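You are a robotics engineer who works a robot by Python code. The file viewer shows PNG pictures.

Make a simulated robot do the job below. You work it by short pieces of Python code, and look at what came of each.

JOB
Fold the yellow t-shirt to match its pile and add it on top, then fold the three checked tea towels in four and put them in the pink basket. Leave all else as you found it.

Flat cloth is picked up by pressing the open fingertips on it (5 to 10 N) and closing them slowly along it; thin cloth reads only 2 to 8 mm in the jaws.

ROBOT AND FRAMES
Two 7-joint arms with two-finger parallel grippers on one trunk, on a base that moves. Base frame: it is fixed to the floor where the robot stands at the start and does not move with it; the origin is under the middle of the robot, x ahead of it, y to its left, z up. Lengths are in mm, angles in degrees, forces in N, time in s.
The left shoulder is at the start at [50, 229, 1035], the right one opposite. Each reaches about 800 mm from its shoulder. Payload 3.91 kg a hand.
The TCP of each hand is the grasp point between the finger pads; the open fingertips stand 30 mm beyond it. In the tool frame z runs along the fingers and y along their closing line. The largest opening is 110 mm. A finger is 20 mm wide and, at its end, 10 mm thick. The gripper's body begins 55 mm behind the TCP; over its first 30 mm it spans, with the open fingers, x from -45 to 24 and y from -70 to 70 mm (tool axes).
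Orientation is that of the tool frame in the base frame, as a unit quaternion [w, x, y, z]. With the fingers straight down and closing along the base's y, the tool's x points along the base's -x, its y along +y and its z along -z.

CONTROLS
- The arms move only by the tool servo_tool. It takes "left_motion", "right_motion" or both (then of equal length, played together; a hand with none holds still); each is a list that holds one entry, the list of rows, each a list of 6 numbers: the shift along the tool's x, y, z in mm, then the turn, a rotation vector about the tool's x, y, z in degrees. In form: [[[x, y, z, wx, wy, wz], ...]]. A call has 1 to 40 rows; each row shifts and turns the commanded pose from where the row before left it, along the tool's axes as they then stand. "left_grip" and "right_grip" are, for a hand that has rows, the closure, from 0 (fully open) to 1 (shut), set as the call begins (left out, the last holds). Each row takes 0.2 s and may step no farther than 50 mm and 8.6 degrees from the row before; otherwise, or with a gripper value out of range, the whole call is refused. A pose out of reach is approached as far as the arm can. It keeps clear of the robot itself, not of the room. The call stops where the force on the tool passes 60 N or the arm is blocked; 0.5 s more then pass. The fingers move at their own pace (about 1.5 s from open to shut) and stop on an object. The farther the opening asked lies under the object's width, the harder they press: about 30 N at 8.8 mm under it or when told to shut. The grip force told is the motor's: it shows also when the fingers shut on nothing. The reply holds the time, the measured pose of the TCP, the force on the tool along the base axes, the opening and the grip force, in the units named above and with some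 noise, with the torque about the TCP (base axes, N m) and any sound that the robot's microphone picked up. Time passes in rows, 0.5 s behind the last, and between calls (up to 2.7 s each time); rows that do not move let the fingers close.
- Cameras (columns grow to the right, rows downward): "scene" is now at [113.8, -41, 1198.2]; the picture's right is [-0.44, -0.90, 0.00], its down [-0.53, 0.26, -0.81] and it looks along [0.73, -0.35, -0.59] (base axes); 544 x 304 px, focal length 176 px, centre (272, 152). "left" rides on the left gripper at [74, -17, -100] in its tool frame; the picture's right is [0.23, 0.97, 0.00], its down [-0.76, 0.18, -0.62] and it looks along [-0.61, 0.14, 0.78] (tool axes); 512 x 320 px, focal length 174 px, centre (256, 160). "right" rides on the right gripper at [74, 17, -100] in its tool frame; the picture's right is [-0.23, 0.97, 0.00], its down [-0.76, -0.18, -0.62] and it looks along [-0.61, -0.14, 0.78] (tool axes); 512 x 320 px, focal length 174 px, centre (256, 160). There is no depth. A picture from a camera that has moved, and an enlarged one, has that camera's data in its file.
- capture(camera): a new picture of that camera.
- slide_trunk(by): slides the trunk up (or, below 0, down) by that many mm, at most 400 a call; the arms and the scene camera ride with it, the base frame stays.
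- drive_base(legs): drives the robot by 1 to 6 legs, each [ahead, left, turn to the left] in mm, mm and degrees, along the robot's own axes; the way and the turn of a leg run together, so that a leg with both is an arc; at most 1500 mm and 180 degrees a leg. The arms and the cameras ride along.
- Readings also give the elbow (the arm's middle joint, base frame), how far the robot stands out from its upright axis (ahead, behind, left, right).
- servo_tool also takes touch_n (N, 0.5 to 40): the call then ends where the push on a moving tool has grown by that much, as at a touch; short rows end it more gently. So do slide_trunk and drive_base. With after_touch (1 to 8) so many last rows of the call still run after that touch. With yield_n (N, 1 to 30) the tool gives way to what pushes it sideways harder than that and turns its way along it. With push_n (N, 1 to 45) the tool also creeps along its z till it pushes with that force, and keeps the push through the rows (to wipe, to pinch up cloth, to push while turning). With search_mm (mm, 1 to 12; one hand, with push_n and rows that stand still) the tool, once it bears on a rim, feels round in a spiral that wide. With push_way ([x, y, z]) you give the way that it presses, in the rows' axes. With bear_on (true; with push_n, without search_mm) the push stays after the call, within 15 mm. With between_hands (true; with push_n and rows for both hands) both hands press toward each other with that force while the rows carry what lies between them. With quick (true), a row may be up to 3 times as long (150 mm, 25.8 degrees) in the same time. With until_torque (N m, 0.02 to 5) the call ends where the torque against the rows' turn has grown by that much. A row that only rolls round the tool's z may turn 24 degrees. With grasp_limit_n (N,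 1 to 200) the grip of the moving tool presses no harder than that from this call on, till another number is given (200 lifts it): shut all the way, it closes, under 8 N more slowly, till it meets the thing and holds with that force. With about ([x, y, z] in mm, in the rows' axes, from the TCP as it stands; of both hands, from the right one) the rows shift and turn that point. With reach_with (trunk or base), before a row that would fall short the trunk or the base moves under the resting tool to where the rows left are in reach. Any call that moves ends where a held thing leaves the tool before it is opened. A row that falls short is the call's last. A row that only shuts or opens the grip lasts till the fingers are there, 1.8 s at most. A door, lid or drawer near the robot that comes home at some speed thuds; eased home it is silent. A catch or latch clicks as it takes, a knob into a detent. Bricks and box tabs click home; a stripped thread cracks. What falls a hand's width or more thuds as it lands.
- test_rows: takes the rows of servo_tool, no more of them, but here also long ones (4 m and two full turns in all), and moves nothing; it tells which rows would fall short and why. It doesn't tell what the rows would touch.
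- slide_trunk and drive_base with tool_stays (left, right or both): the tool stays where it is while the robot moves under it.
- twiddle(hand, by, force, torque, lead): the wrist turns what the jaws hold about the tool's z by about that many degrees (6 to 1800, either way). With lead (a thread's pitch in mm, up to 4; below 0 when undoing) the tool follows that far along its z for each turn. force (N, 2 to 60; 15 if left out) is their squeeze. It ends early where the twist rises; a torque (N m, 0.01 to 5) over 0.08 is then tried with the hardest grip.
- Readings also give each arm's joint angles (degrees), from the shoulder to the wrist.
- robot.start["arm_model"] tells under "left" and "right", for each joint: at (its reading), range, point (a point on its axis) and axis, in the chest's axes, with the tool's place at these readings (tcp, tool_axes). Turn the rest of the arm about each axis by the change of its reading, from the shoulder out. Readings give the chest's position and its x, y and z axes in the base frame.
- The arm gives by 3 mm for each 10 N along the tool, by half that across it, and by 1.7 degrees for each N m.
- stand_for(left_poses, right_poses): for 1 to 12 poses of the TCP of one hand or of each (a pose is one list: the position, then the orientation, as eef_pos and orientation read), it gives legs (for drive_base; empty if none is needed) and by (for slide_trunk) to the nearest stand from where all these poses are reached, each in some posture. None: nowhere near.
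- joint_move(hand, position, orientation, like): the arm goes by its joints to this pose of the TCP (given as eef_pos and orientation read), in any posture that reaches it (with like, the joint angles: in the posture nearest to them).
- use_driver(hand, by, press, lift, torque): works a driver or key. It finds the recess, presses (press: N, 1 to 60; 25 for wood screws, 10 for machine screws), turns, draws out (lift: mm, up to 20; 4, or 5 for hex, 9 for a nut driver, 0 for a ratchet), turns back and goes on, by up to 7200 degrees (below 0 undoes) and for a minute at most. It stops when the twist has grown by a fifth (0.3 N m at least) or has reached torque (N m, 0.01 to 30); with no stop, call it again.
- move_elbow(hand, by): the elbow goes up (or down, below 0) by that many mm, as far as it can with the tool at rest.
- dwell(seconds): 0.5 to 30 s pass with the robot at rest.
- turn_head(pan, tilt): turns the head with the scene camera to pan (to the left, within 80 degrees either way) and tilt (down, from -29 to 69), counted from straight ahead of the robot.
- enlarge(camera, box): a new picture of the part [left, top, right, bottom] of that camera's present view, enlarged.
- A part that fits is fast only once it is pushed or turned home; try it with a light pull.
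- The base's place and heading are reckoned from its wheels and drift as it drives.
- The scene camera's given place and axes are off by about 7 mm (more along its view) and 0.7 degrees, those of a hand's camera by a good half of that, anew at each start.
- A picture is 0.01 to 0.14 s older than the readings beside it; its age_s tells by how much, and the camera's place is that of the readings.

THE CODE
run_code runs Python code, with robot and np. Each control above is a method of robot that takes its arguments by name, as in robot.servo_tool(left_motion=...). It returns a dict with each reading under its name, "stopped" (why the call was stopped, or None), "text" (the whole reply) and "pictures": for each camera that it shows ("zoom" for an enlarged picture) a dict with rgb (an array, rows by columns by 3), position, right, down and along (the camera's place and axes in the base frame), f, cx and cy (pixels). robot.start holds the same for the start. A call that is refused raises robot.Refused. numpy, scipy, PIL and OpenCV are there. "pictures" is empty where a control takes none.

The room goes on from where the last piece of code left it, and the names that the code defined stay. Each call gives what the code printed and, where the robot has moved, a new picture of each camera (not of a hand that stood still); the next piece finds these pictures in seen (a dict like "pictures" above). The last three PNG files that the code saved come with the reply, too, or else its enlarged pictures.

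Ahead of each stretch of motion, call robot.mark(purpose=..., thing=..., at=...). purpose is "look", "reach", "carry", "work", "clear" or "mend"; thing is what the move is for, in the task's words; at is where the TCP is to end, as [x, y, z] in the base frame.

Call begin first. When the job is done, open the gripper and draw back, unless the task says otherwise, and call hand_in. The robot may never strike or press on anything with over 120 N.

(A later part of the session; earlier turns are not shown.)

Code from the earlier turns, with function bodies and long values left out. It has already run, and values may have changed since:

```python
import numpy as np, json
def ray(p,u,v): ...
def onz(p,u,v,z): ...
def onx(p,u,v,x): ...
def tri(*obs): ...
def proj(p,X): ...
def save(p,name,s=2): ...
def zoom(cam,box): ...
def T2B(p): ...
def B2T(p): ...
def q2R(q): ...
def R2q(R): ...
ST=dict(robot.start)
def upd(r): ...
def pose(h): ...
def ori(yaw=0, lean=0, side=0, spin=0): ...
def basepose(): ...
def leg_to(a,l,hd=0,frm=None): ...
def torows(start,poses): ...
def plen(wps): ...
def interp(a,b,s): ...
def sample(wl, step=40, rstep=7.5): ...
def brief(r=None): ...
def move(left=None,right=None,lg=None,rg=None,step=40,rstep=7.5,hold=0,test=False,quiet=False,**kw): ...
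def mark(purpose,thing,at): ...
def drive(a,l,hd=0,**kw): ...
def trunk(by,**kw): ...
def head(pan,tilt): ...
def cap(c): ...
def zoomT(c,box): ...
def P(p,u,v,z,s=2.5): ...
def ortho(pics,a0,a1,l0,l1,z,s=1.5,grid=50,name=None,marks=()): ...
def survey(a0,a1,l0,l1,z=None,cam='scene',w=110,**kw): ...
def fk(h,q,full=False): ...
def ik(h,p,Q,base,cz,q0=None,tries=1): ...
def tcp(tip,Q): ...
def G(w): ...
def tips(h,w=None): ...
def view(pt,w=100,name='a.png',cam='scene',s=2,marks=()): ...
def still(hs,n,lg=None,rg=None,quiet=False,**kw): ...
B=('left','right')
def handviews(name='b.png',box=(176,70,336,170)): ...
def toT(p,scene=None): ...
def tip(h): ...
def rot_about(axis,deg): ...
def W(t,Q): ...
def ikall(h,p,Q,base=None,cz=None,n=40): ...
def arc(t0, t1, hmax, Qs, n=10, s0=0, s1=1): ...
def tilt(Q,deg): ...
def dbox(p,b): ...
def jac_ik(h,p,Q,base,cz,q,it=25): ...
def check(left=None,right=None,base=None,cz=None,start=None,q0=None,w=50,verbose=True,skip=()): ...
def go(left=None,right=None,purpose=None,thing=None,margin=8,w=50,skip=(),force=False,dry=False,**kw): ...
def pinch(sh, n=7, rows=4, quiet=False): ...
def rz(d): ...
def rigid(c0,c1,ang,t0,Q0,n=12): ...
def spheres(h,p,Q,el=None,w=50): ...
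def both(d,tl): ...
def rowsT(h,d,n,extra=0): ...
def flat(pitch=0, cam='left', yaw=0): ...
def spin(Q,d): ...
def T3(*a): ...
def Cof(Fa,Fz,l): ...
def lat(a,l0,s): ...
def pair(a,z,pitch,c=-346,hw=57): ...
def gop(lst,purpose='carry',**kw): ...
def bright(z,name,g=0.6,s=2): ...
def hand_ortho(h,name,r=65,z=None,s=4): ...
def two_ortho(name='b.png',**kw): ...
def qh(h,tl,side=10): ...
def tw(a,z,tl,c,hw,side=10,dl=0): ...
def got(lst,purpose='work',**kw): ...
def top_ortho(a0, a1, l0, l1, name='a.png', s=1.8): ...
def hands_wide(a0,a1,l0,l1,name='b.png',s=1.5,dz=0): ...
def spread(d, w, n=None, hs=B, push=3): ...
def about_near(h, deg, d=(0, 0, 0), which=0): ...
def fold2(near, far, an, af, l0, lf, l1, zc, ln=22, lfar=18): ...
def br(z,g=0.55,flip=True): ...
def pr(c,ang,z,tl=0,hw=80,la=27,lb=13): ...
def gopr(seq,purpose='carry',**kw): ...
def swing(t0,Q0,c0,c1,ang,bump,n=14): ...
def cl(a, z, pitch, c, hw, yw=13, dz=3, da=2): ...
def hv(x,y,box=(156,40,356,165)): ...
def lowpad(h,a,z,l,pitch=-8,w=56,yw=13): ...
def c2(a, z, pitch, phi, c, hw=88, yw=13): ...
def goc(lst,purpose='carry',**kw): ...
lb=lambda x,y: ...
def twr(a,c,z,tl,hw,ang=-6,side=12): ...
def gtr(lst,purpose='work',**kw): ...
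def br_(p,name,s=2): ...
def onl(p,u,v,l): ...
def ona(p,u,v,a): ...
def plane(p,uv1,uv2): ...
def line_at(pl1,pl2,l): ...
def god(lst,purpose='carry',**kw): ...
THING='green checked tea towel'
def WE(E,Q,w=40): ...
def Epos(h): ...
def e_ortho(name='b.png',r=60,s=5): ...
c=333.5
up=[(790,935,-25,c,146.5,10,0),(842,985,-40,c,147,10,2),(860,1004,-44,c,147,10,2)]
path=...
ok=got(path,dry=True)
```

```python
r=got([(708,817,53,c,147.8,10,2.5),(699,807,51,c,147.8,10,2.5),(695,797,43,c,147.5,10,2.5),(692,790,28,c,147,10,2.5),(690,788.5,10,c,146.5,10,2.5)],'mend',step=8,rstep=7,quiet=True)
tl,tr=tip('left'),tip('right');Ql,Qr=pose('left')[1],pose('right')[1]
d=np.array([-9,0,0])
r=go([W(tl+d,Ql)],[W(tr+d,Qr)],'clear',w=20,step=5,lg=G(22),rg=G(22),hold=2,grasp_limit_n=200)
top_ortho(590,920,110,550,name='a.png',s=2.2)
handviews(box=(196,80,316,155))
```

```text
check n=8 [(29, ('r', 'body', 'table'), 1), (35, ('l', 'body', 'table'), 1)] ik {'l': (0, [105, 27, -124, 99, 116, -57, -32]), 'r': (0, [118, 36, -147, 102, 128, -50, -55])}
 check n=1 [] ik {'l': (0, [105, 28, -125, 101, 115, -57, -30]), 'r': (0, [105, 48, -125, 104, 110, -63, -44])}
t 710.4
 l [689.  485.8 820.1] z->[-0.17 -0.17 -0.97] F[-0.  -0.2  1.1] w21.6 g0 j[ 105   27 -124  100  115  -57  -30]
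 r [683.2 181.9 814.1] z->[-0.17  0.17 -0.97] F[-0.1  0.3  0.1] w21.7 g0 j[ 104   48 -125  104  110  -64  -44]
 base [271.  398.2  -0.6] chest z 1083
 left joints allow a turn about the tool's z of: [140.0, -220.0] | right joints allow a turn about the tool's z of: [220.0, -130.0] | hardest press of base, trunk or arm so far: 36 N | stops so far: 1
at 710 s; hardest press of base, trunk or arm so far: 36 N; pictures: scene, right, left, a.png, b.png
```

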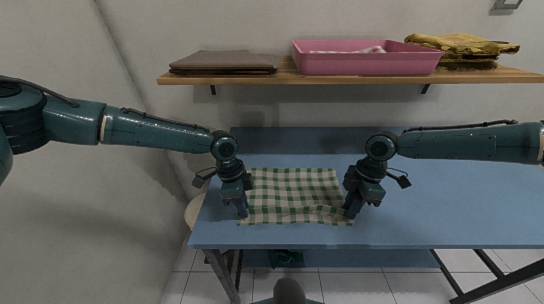

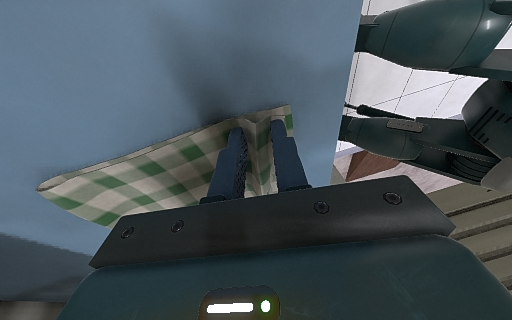

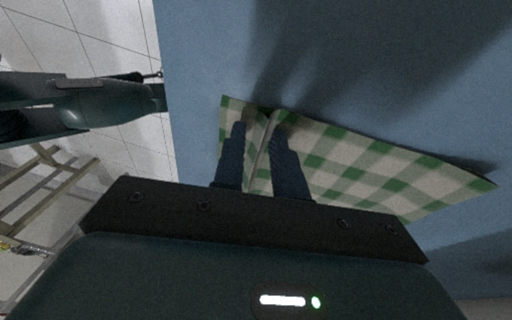

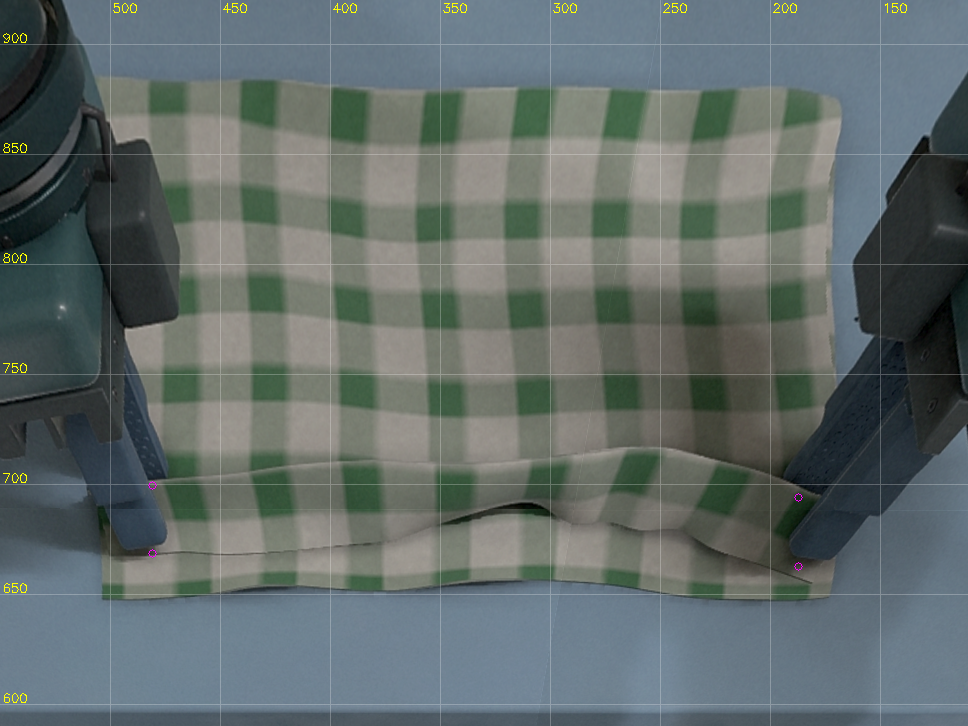

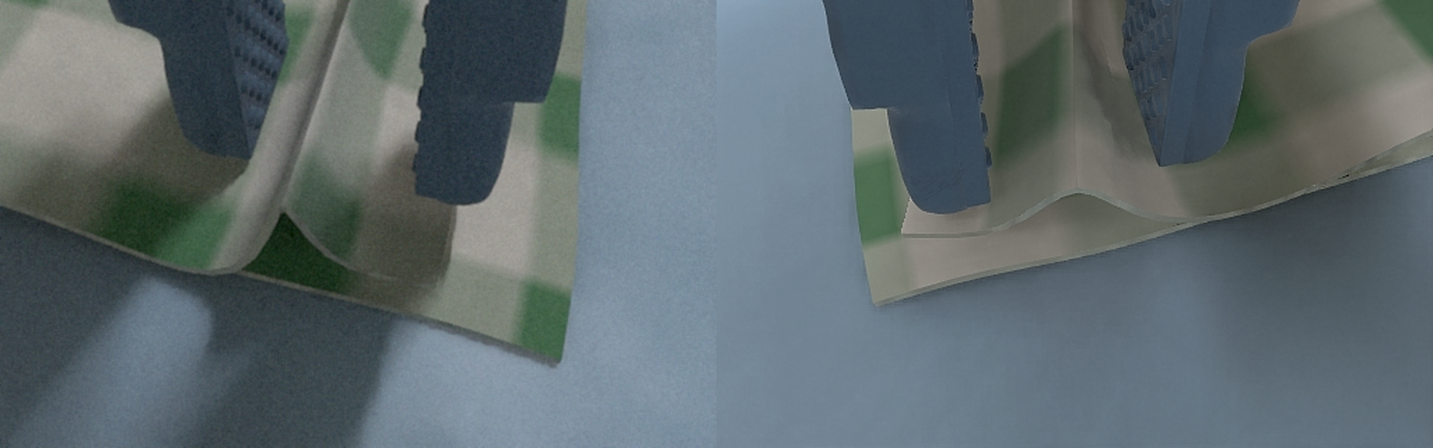

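```python
tl,tr=tip('left'),tip('right');Ql,Qr=pose('left')[1],pose('right')[1]
QL1=ori(0,0);QR1=ori(87,12)
tL,tR=np.array([767,433,790.]),np.array([763,244,783.])
r=go([W(tl+[0,0,35],Ql),W([750,455,835],ori(-35,4)),W([767,433,815],QL1),W(tL+[0,0,5],QL1)],[W(tr+[0,0,35],Qr),W([735,222,828],QR1),W([763,244,808],QR1),W(tR+[0,0,5],QR1)],'reach',w=20,step=25,rstep=8.2,quiet=True,lg=G(20),rg=G(20))
still(B,6,push_n=3.5,quiet=True)
tL,tR=tip('left'),tip('right');c0=(tL+tR)/2;print(tL,tR)
c1=np.array([709,322,c0[2]])
sl,sr=swing(tL,pose('left')[1],c0,c1,-90,10),swing(tR,pose('right')[1],c0,c1,-90,10)
print(go(sl,sr,dry=True,w=12,step=14,rstep=4))
top_ortho(590,920,110,550,name='a.png',s=2.2)
```

```text
check n=16 [] ik {'l': (0, [111, 5, -136, 81, 124, -54, 57]), 'r': (0, [102, 36, -121, 93, 107, -56, -40])}
[766.35070148 432.37733236 786.80005997] [762.84292557 244.93365781 780.49852629]
 check n=13 [] ik {'l': (0, [92, -11, -115, 48, 109, -73, -34]), 'r': (0, [104, 22, -122, 127, 71, -65, 112])}
True
at 716 s; hardest press of base, trunk or arm so far: 36 N; pictures: scene, right, left, a.png
```

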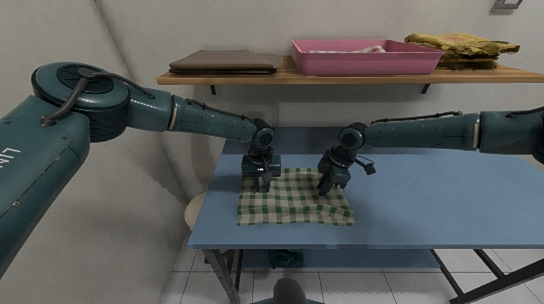

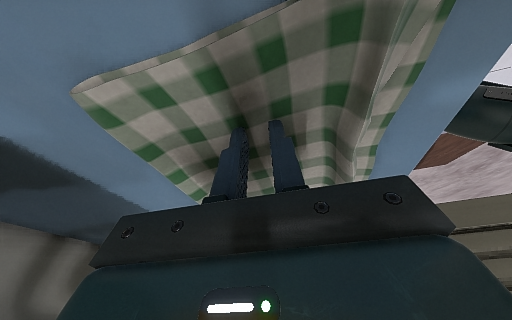

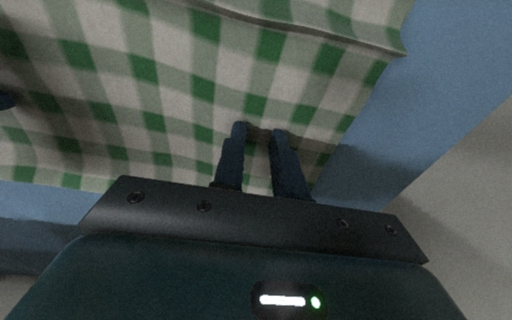

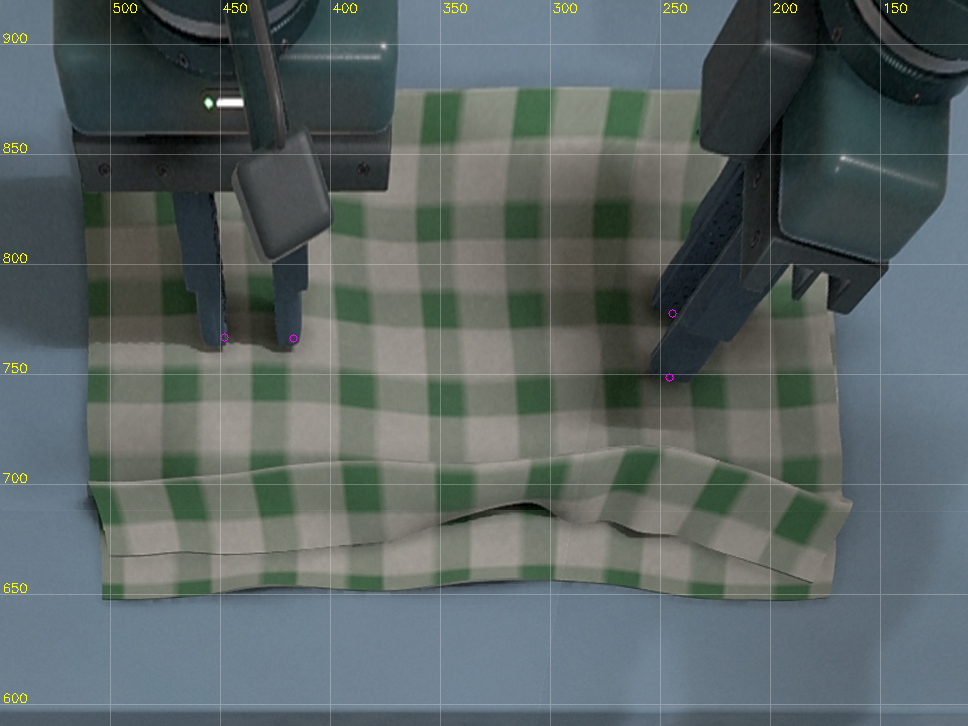

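```python
r=go(sl,sr,'work',w=12,step=14,rstep=4,push_n=3.5)
print(tip('left'),tip('right'),B2T(ST['left_elbow']),B2T(ST['right_elbow']))
top_ortho(500,920,130,550,s=2)
hands_wide(500,920,170,500,s=1.5)
```

```text
check n=13 [] ik {'l': (0, [92, -11, -115, 48, 109, -73, -34]), 'r': (0, [104, 22, -122, 127, 71, -65, 112])}
t 721.7
 l [802.4 320.1 813.9] z->[-0.  0. -1.] F[-0.9  0.8  3.6] w18.7 g1 j[  90  -11 -110   45  105  -76  -36]
 r [609.7 324.4 810.6] z->[ 0.22 -0.02 -0.98] F[ 1.7 -2.2  7.8] w18.6 g0 j[ 100   24 -118  126   70  -69  109]
 base [271.  398.2  -0.6] chest z 1082
 left joints allow a turn about the tool's z of: [130.0, -210.0] | right joints allow a turn about the tool's z of: [90.0, -290.0] | hardest press of base, trunk or arm so far: 36 N | stops so far: 1
[802.30788163 320.13539581 783.90005996] [616.21994948 323.88823575 781.31857509] [ 618.31897967  547.21260894 1073.2       ] [ 602.20780886   57.96701604 1125.1       ]
at 722 s; hardest press of base, trunk or arm so far: 36 N; pictures: scene, right, left, a.png, b.png
```

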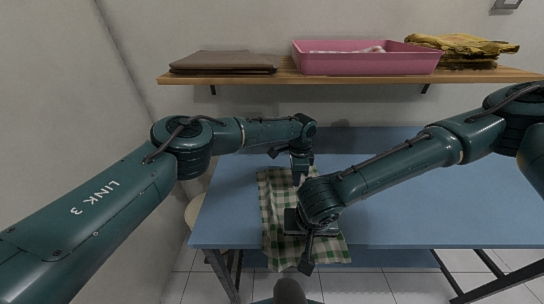

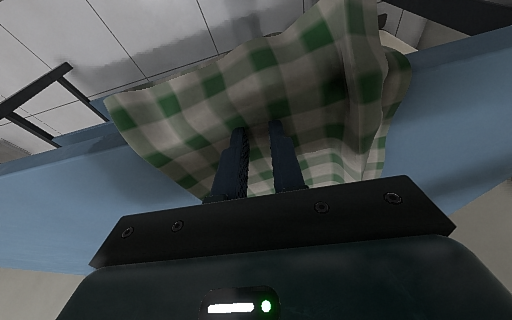

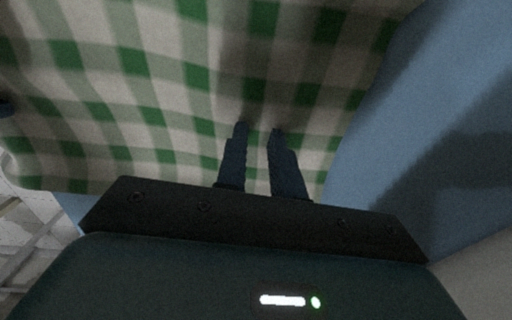

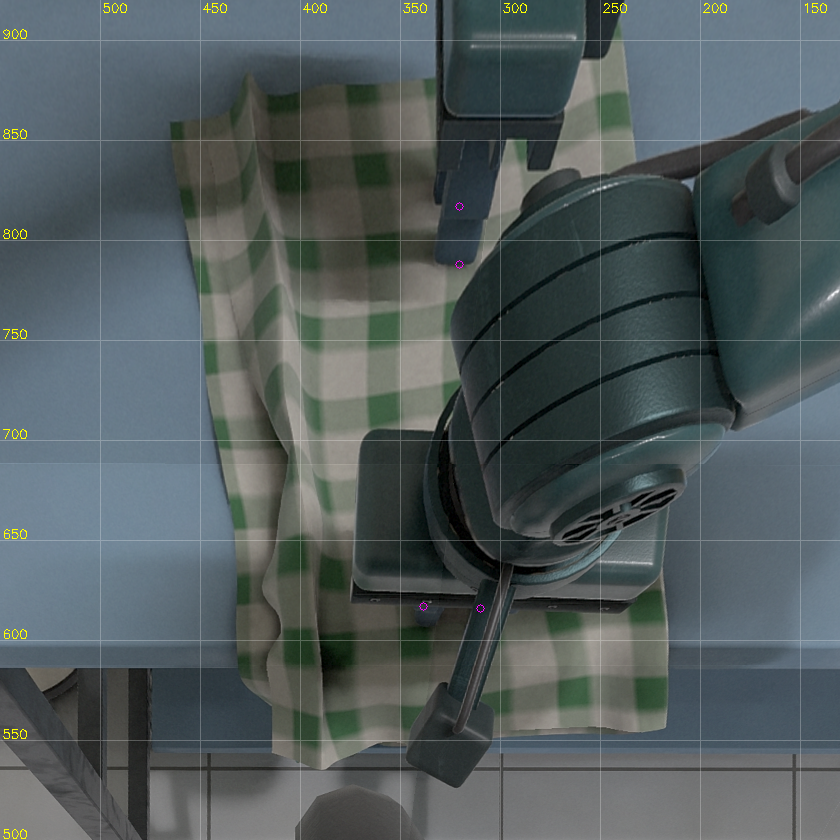

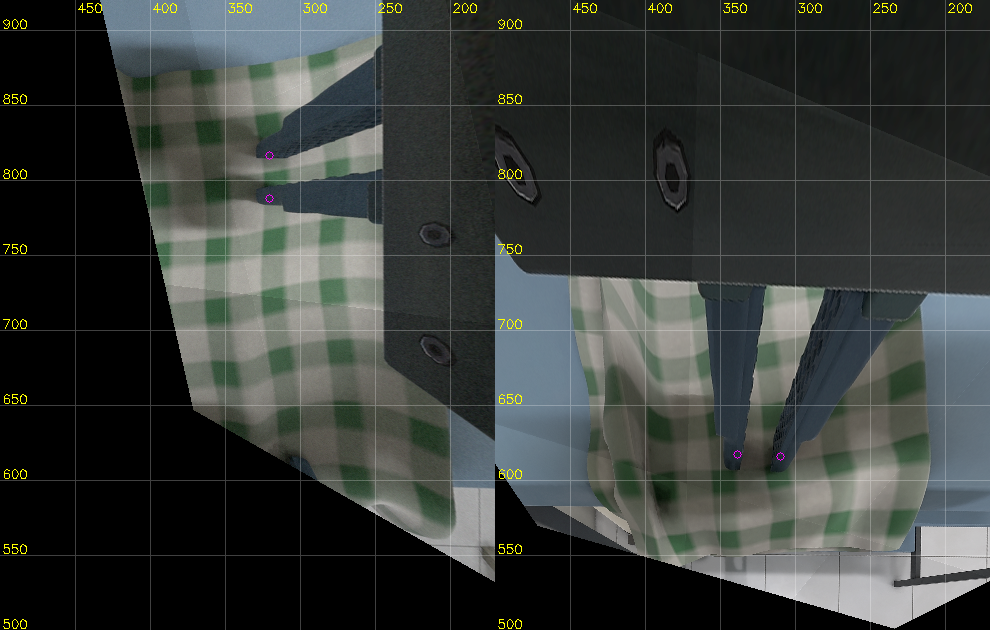

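```python
bl=basepose()[1]
tL,QL=tip('left'),pose('left')[1];tR,QR=tip('right'),pose('right')[1]
e=cl(742,890,75,bl,120)
Lp=[W(tL+[0,0,40],QL),W([792,420,862],ori(-87,5)),e[0]]
Rp=[W(tR+[0,0,40],QR),W([640,260,865],ori(40,12)),e[1]]
go(Lp,Rp,'reach',lg=G(56),rg=G(56))
top_ortho(500,950,150,490,'a.png',s=2)
```

```text
check n=16 [(25, ('l', 'wrist', 'shelf'), 3), (34, ('l', 'wrist', 'basket'), 2)] ik {'l': (0, [109, 45, -110, 113, 91, -61, -23]), 'r': (0, [110, 43, -112, 113, 92, -59, -23])}
t 725.0
 l [736.2 525.  919.8] z->[ 0.26 -0.22 -0.94] F[-0.5 -0.2  1.2] w55.6 g0 j[ 109   44 -110  112   91  -61  -23]
 r [732.6 270.9 911.3] z->[ 0.25  0.23 -0.94] F[-0.4 -0.1 -0.2] w55.6 g0 j[ 109   43 -112  112   92  -59  -24]
 base [270.9 398.2  -0.6] chest z 1082
 left joints allow a turn about the tool's z of: [140.0, -190.0] | right joints allow a turn about the tool's z of: [190.0, -140.0] | hardest press of base, trunk or arm so far: 36 N | stops so far: 1
at 725 s; hardest press of base, trunk or arm so far: 36 N; pictures: scene, right, left, a.png
```

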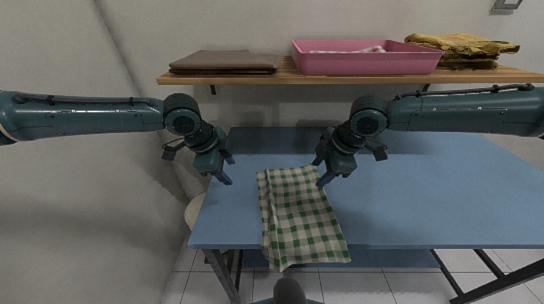

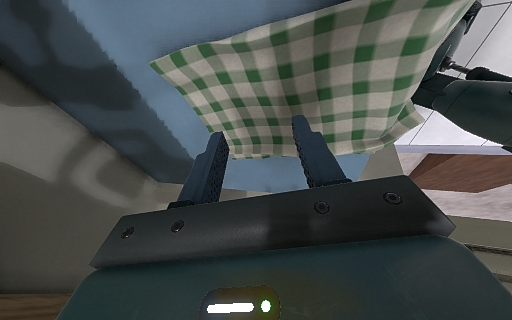

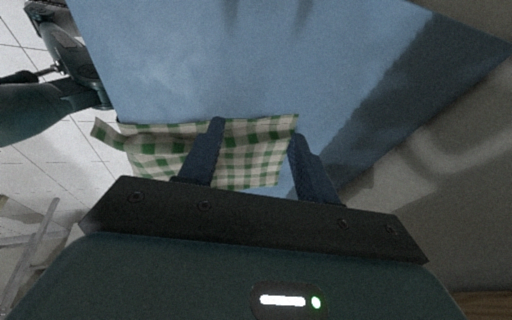

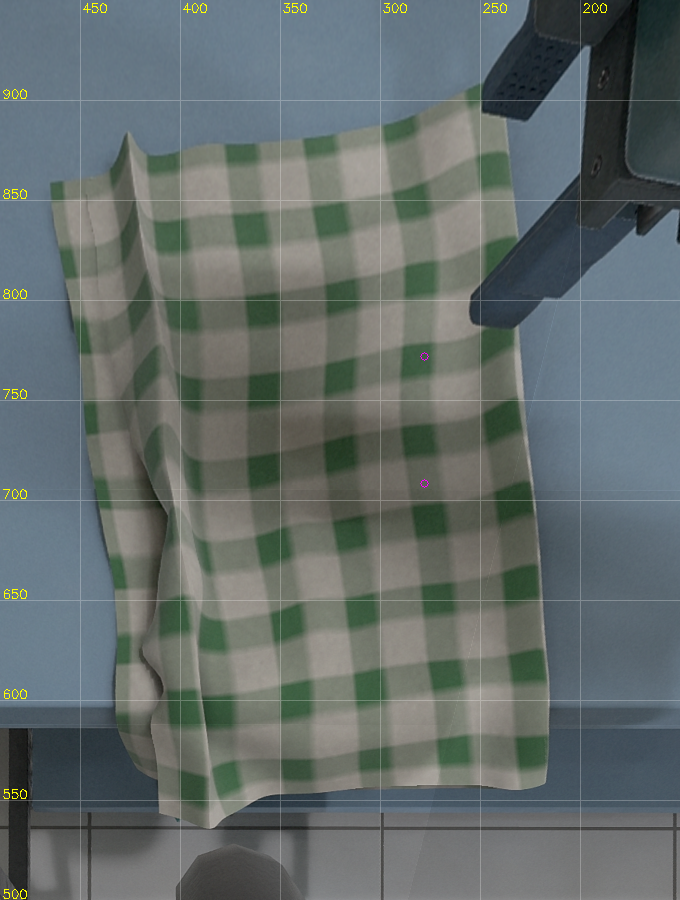

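```python
mark('reach',THING,[500,405,750])
drive(80,318)
c=316
P_=[cl(532,830,35,c,103),cl(518,770,0,c,88),cl(524,752,-8,c,83)]
print(go([p[0] for p in P_],[p[1] for p in P_],dry=True,w=48))
go([p[0] for p in P_],[p[1] for p in P_],'reach',w=48,lg=G(96),rg=G(96))
zl=zoomT('left',[196,40,336,130]);zr=zoomT('right',[186,45,326,135])
zs=view([585,322,750],w=90,name='a.png',s=2)
br_(zl,'b.png');br_(zr,'c.png')
```

```text
t 726.8
 l [543.4 448.8 919.9] z->[ 0.26 -0.22 -0.94] F[-0.6  0.   1.2] w55.6 g0 j[ 109   44 -110  112   91  -61  -23]
 r [541.9 194.8 911.5] z->[ 0.25  0.23 -0.94] F[-0.2  0.2 -0.2] w55.6 g0 j[ 109   43 -112  112   91  -59  -23]
 base [ 77.5 317.2   0.2] chest z 1082
 hardest press of base, trunk or arm so far: 36 N | stops so far: 1
 check n=12 [] ik {'l': (0, [60, 25, -133, 102, -54, -99, 37]), 'r': (0, [60, 25, -134, 102, -54, -100, 38])}
True
 check n=12 [] ik {'l': (0, [60, 25, -133, 102, -54, -99, 37]), 'r': (0, [60, 25, -134, 102, -54, -100, 38])}
t 729.7
 l [496.4 405.4 751.1] z->[ 0.97 -0.22  0.14] F[ 0.9 -0.1  1.8] w95.7 g0 j[  53   29 -122  102  -61  -91   32]
 r [492.2 226.2 744.7] z->[0.96 0.22 0.14] F[-0.8 -0.1 -0.4] w95.5 g0 j[  52   30 -123  101  -62  -92   34]
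 base [ 78.7 320.    0. ] chest z 1083
 left joints allow a turn about the tool's z of: [210.0, -140.0] | right joints allow a turn about the tool's z of: [140.0, -210.0] | hardest press of base, trunk or arm so far: 36 N | stops so far: 1
at 730 s; hardest press of base, trunk or arm so far: 36 N; pictures: scene, right, left, a.png, b.png, c.png
```

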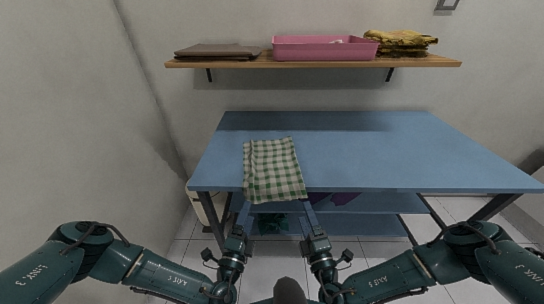

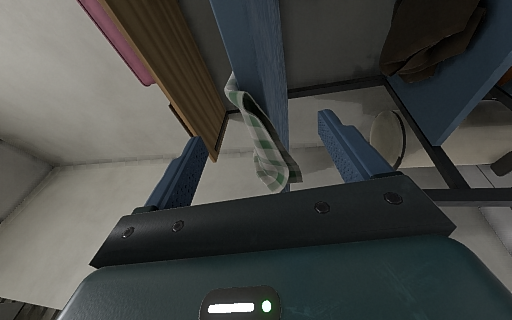

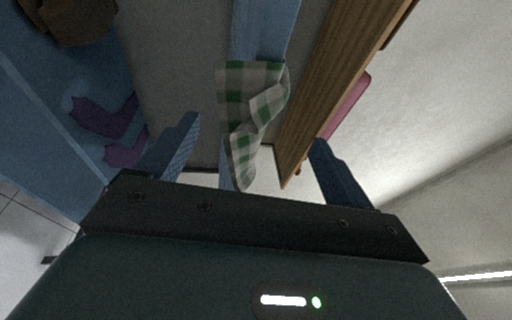

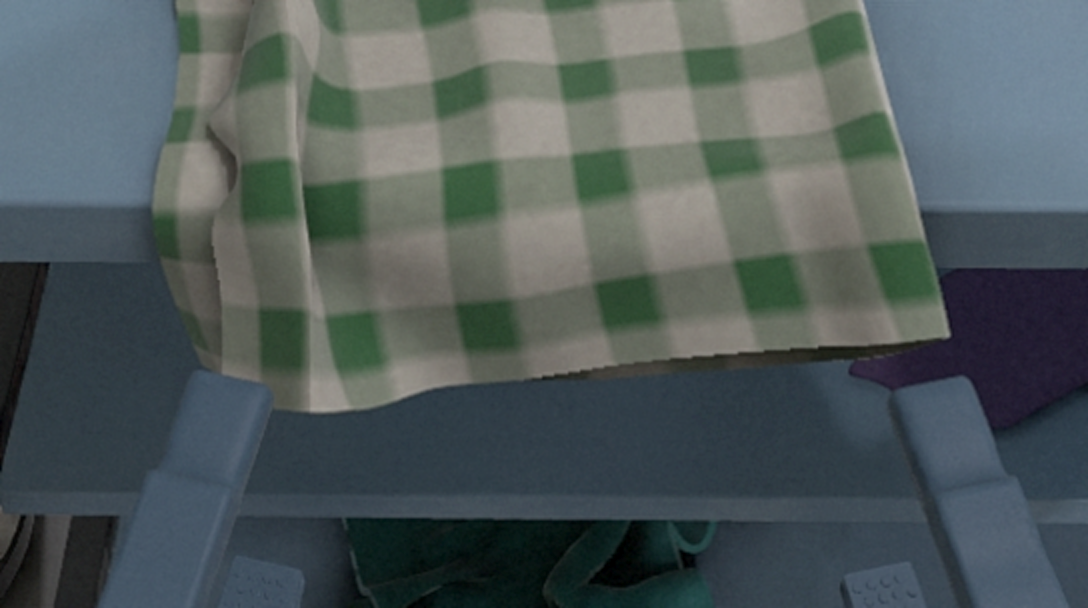

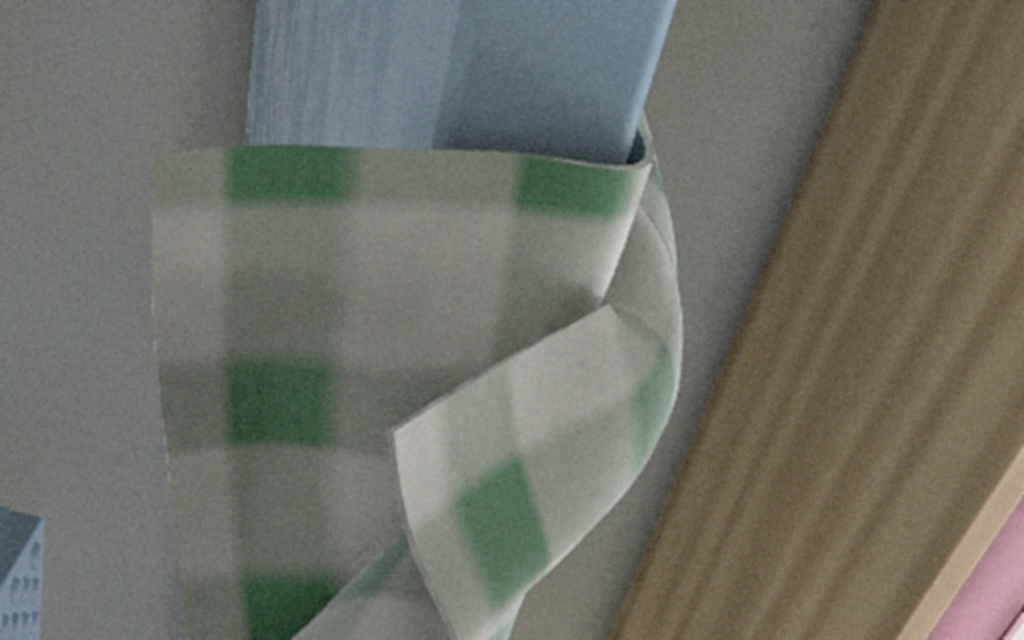

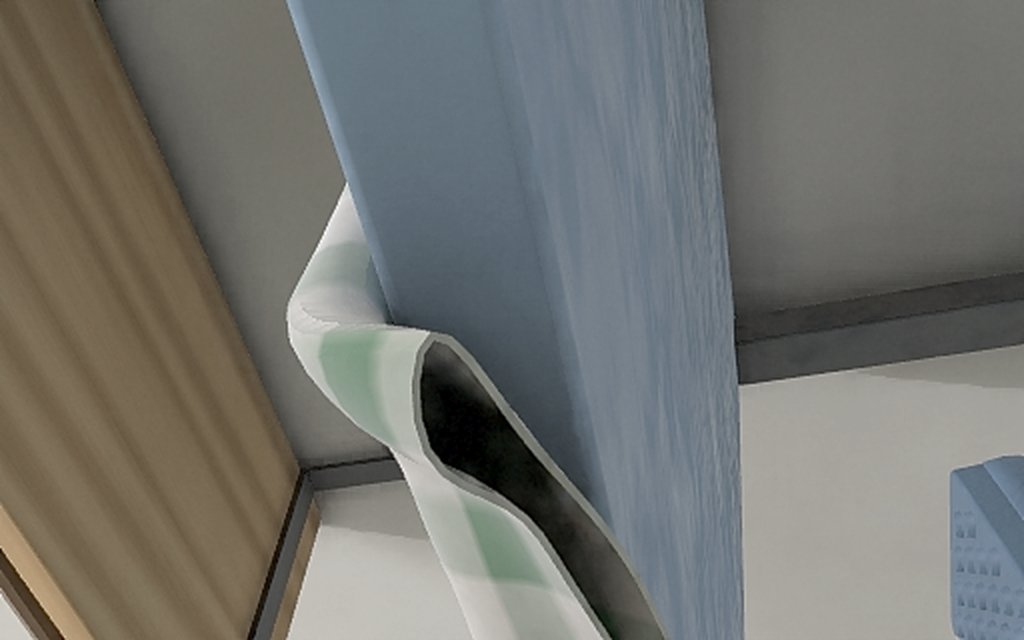

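```python
print('L bottom corner',ona(zl,152/2,152/2,586).round(),tri((zl,152/2,152/2),(zs,205/2,368/2)))
print('L top corner',tri((zl,393/2,432/2),(zs,222/2,385/2)),onl(zl,393/2,432/2,408).round())
print('L ridge end',tri((zl,460/2,640/2),(zs,310/2,412/2)))
print('R seam corner',tri((zr,432/2,335/2),(zs,948/2,338/2)))
top_s=plane(zs,(20/2,206/2),(1070/2,212/2));bot_s=plane(zs,(60/2,262/2),(1060/2,268/2))
print('L top',line_at(top_s,plane(zl,(676/2,5/2),(632/2,140/2)),440),'L bot',line_at(bot_s,plane(zl,(460/2,5/2),(435/2,140/2)),440))
print('R top',line_at(top_s,plane(zr,(288/2,3/2),(345/2,180/2)),200),'R bot',line_at(bot_s,plane(zr,(490/2,5/2),(555/2,340/2)),200))
print('R bottom edge',[ona(zr,u/2,v/2,a).round() for u,v,a in((520,440,565),(600,520,570),(660,630,572))])
print(tips('left'),tips('right'))
```

```text
L bottom corner [586. 425. 718.] (array([587.82325069, 423.59225095, 717.18083159]), [0.6928893750231101, 0.6928893750231103])
L top corner (array([556.55590204, 410.50163484, 750.00566662]), [0.9576647356934201, 0.9576647356933975]) [559. 408. 750.]
L ridge end (array([542.13188052, 386.32886645, 761.42724108]), [2.0003922909123224, 2.00039229091245])
R seam corner (array([562.89681143, 214.06947708, 762.50779208]), [3.0392415818129987, 3.0392415818128424])
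L top [594.6172466  440.         780.61528984] L bot [596.47582902 440.         754.15287089]
R top [597.07940087 200.         777.5730532 ] R bot [598.71216594 200.         751.22650977]
R bottom edge [array([565., 237., 754.]), array([570., 257., 746.]), array([572., 284., 740.])]
[array([532.95678088, 398.73333615, 702.97384533]), array([517.86583966, 398.80117715, 807.59099923])] [array([513.53483587, 232.59936869, 801.15396031]), array([528.76067182, 233.18037506, 696.76006034])]
at 730 s; hardest press of base, trunk or arm so far: 36 N; pictures: none, as the robot has not moved
```

```python
Lp=[(560,704),(620,707),(620,720),(606,728),(594,737),(586,747),(579,760),(576,777)]
Rp=[(552,715),(596,726),(598,735),(595,741),(590,746),(588,753),(587,763),(587,775)]
r=go([lowpad('left',a,z,396,w=100) for a,z in Lp],[lowpad('right',a,z,234,w=100) for a,z in Rp],'reach',w=50,step=11,lg=G(100),rg=G(100))
zl=zoomT('left',[156,90,296,195]);br_(zl,'b.png')
zr=zoomT('right',[236,90,376,195]);br_(zr,'c.png')
z=view([570,320,775],w=100)
```

```text
check n=8 [] ik {'l': (0, [62, 33, -119, 111, -53, -86, 27]), 'r': (0, [63, 35, -119, 109, -53, -84, 29])}
t 733.6
 l [540.3 402.9 821.9] z->[ 0.96 -0.23  0.13] F[ 1.  -0.3  1.5] w99.7 g0 j[  62   34 -118  110  -53  -85   28]
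 r [552.2 227.4 820.5] z->[0.97 0.22 0.13] F[-0.2  0.  -0.5] w99.6 g0 j[  63   34 -118  109  -52  -84   29]
 base [ 78.7 320.    0. ] chest z 1082
 left joints allow a turn about the tool's z of: [220.0, -160.0] | right joints allow a turn about the tool's z of: [160.0, -220.0] | hardest press of base, trunk or arm so far: 36 N | stops so far: 1
at 734 s; hardest press of base, trunk or arm so far: 36 N; pictures: scene, right, left, b.png, c.png, a.png
```

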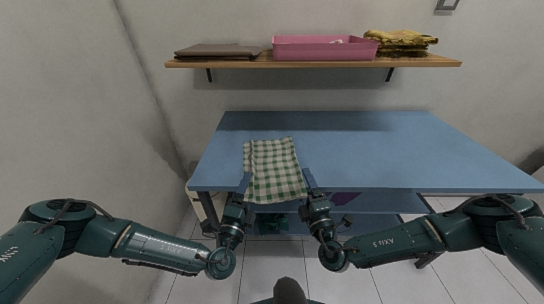

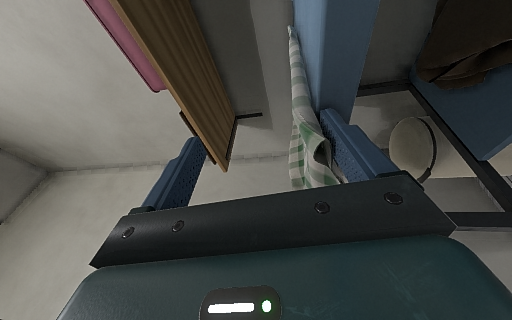

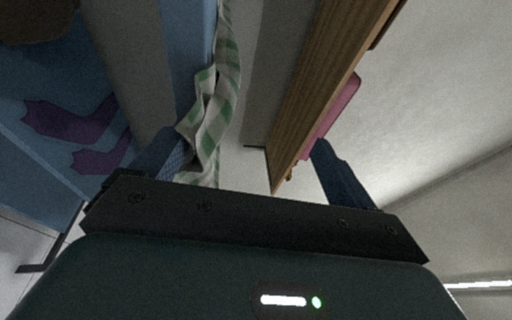

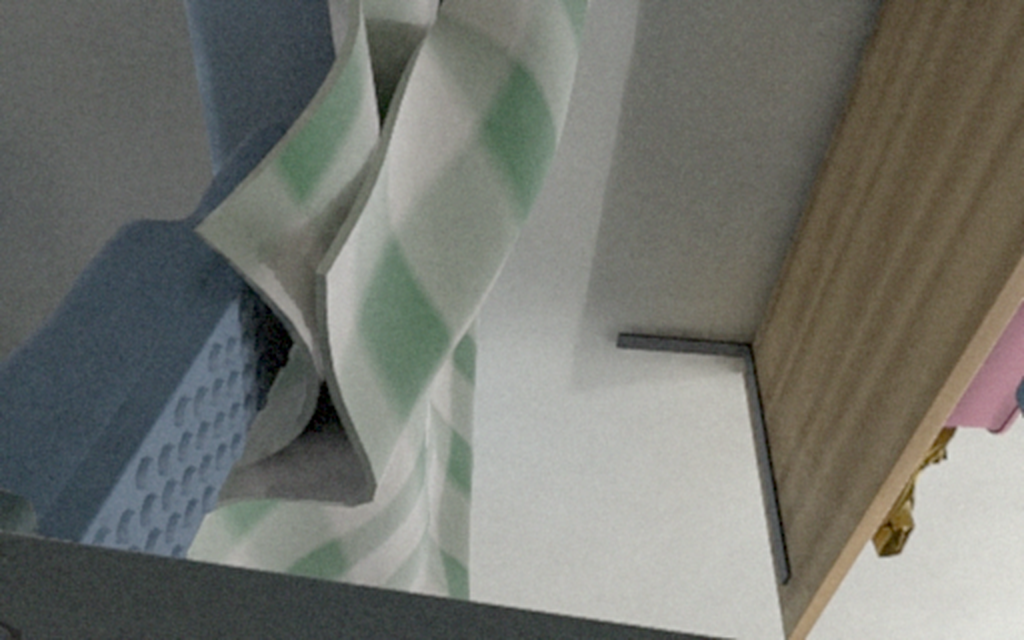

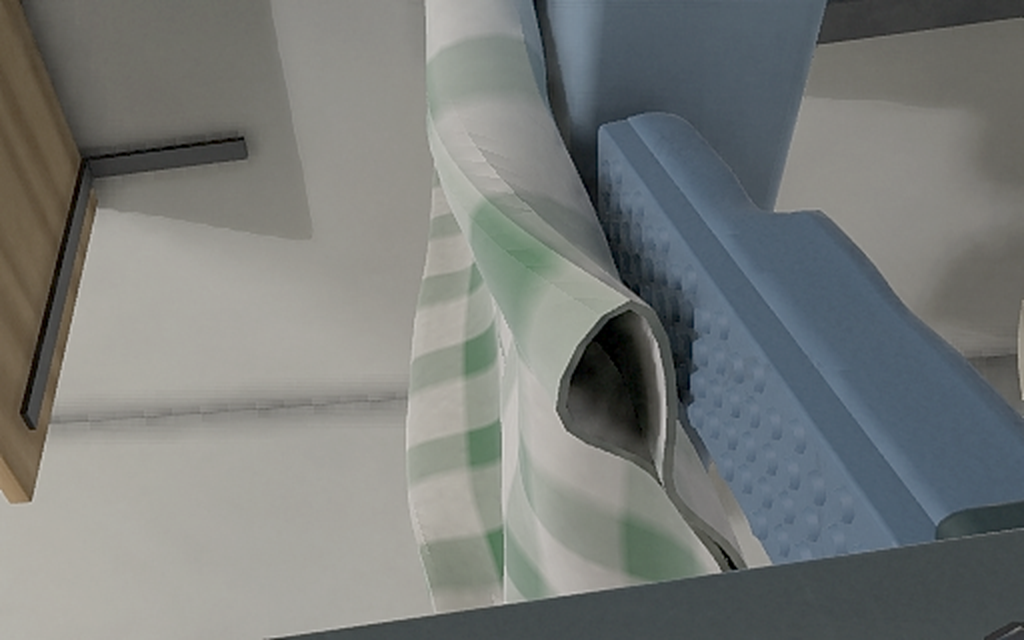

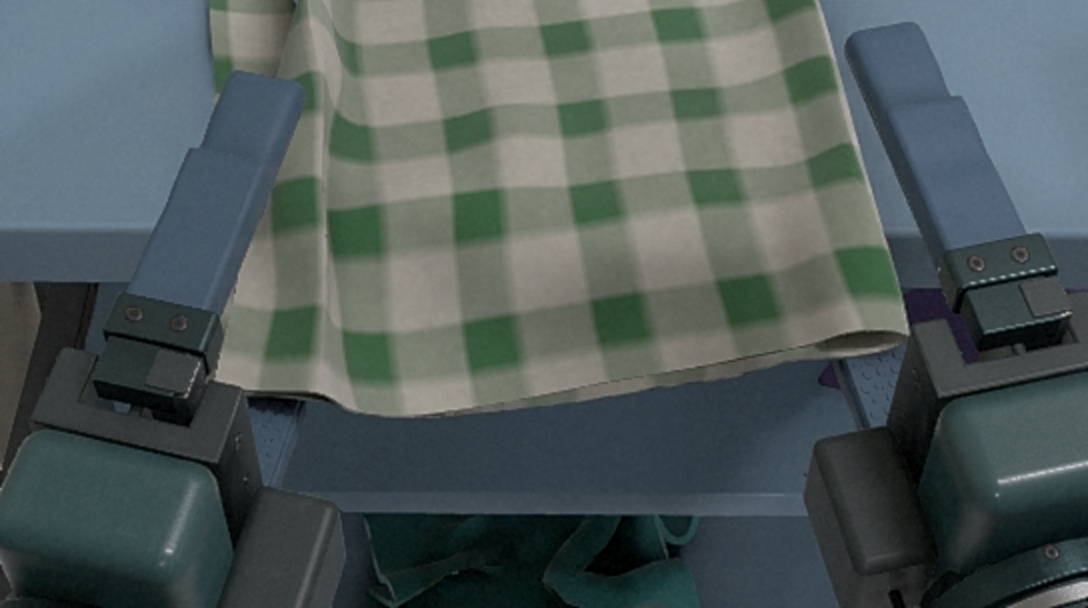

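```python
tl,tr=tip('left'),tip('right');Ql=pose('left')[1];Qr=pose('right')[1]
r=go([W(tl+[1,0,-34],Ql)],[W(tr+[4,0,-35],Qr)],'reach',w=20,step=4.5,lg=1,rg=1,hold=3)
print(tip('left'),tip('right'))
handviews(box=(176,80,336,180))
z=view([570,320,785],w=100)
print('cloth end L',onz(z,290/2,400/2,790).round(),'R',onz(z,830/2,360/2,788).round())
```

```text
check n=2 [] ik {'l': (0, [59, 31, -119, 104, -56, -86, 31]), 'r': (0, [60, 32, -120, 102, -55, -84, 33])}
t 735.8
 l [542.1 402.7 788.1] z->[ 0.96 -0.23  0.13] F[ 1.  -0.3  2. ] w2.9 g30 j[  59   31 -120  103  -55  -85   32]
 r [555.3 227.9 785.2] z->[0.97 0.23 0.13] F[-0.5 -0.1 -0.1] w3.0 g30 j[  59   32 -119  102  -55  -83   33]
 base [ 78.7 320.    0. ] chest z 1083
 left joints allow a turn about the tool's z of: [220.0, -150.0] | right joints allow a turn about the tool's z of: [150.0, -220.0] | hardest press of base, trunk or arm so far: 36 N | stops so far: 1
[570.97332331 395.77963307 792.08895014] [584.27991696 234.64203076 789.16949307]
cloth end L [533. 395. 790.] R [550. 239. 788.]
at 736 s; hardest press of base, trunk or arm so far: 36 N; pictures: scene, right, left, b.png, a.png
```

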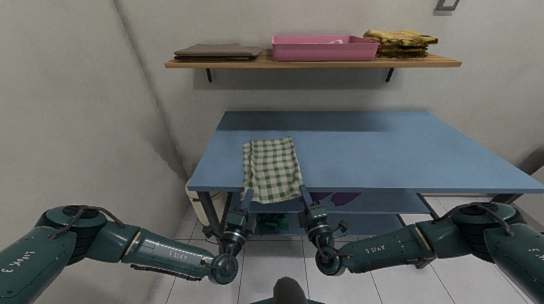

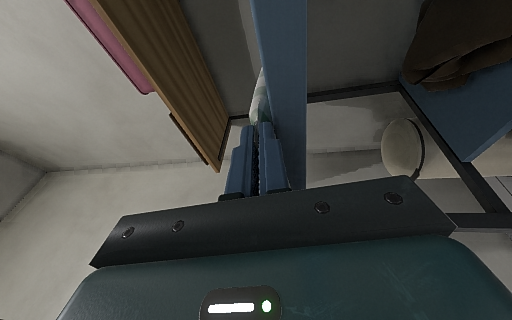

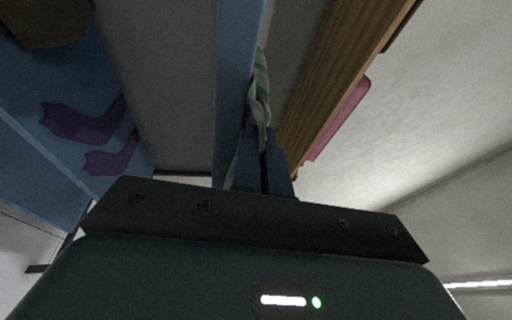

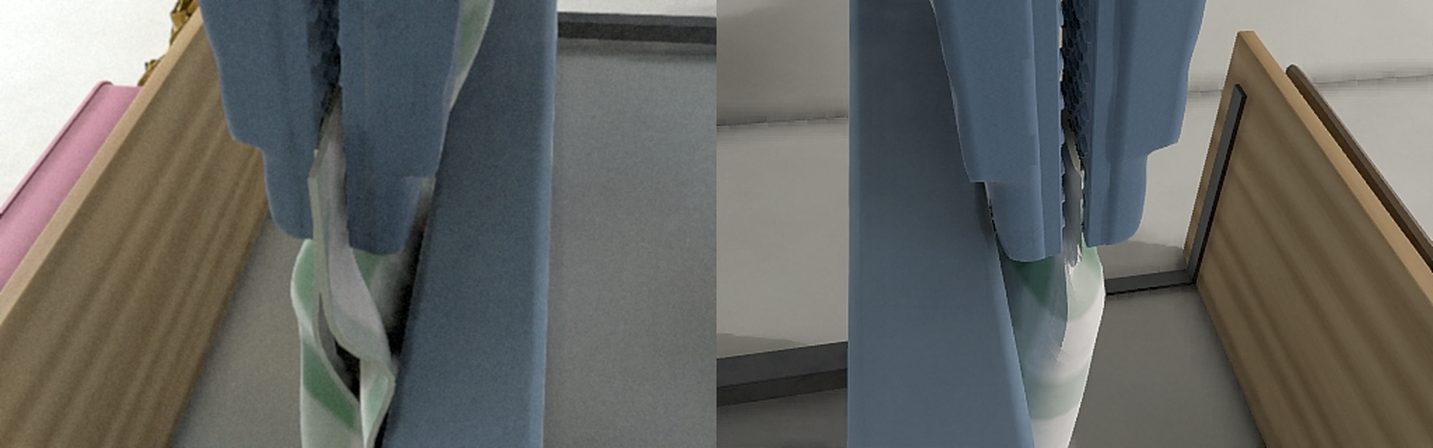

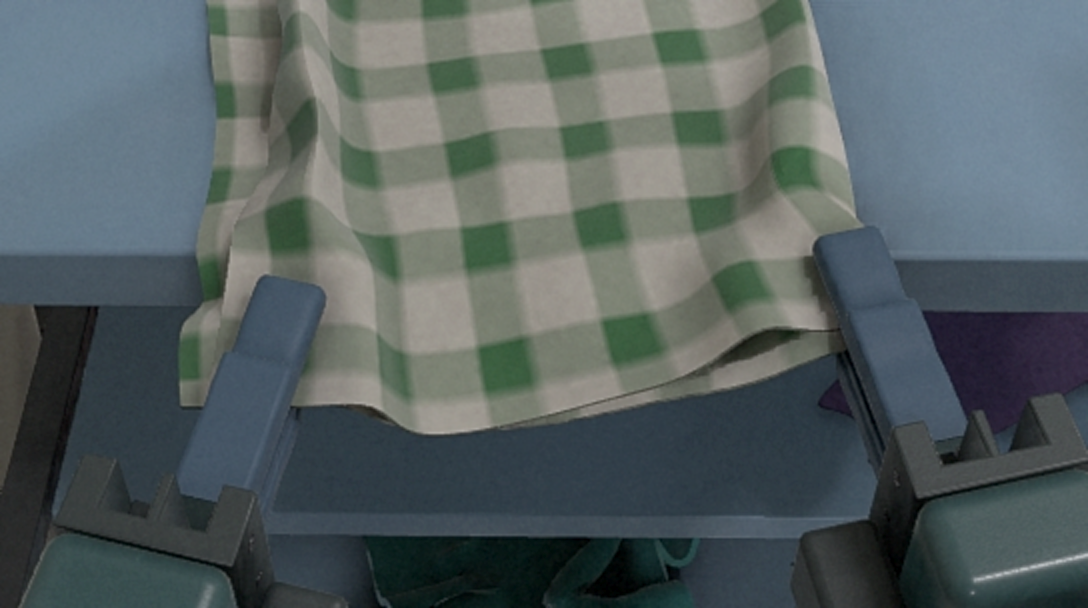

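```python
r=god([(-6,580,817,5,20,315,81),(-2,600,900,25,55,316,84),(2,630,1020,35,80,318,86),(2.5,620,1130,30,90,319,87),(2.5,600,1280,22,90,320,88)],step=33)
assert min(ST['left_width'],ST['right_width'])>1.5
mark('carry',THING,[600,408,1480])
trunk(200);head(0,30)
print(tip('left'),tip('right'))
z=zoomT('left',[0,0,320,200]);br_(z,'a.png')
z=zoomT('right',[192,0,512,200]);br_(z,'b.png')
zs=view([620,320,1330],w=300,name='c.png')
```

```text
check n=22 [] ik {'l': (0, [127, 38, -79, 106, 70, -76, -25]), 'r': (0, [128, 38, -81, 106, 70, -75, -24])}
t 739.7
 l [ 573.1  413.4 1291.5] z->[ 0.9  -0.23 -0.37] F[-0.2 -2.2  1.4] w2.9 g30 j[127  37 -79 105  70 -76 -26]
 r [ 575.2  225.9 1290.7] z->[ 0.9   0.22 -0.37] F[-0.1  2.3 -0.7] w3.0 g30 j[129  38 -82 105  71 -74 -25]
 base [ 78.7 320.    0. ] chest z 1082
 left joints allow a turn about the tool's z of: [150.0, -230.0] | right joints allow a turn about the tool's z of: [230.0, -150.0] | hardest press of base, trunk or arm so far: 36 N | stops so far: 1
t 742.7
 l [ 573.8  413.5 1489.6] z->[ 0.9  -0.23 -0.37] F[-0.2 -2.8  1.5] w2.9 g30 j[127  38 -80 105  70 -75 -25]
 r [ 574.6  225.8 1489.8] z->[ 0.9   0.22 -0.37] F[ 0.1  2.7 -0.6] w3.0 g30 j[129  38 -82 105  71 -74 -24]
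 base [ 78.7 320.    0. ] chest z 1282
 hardest press of base, trunk or arm so far: 36 N | stops so far: 1
[ 600.37553087  407.1245444  1479.34161891] [ 601.94254978  232.9072728  1478.94162443]
at 744 s; hardest press of base, trunk or arm so far: 36 N; pictures: scene, right, left, a.png, b.png, c.png
```

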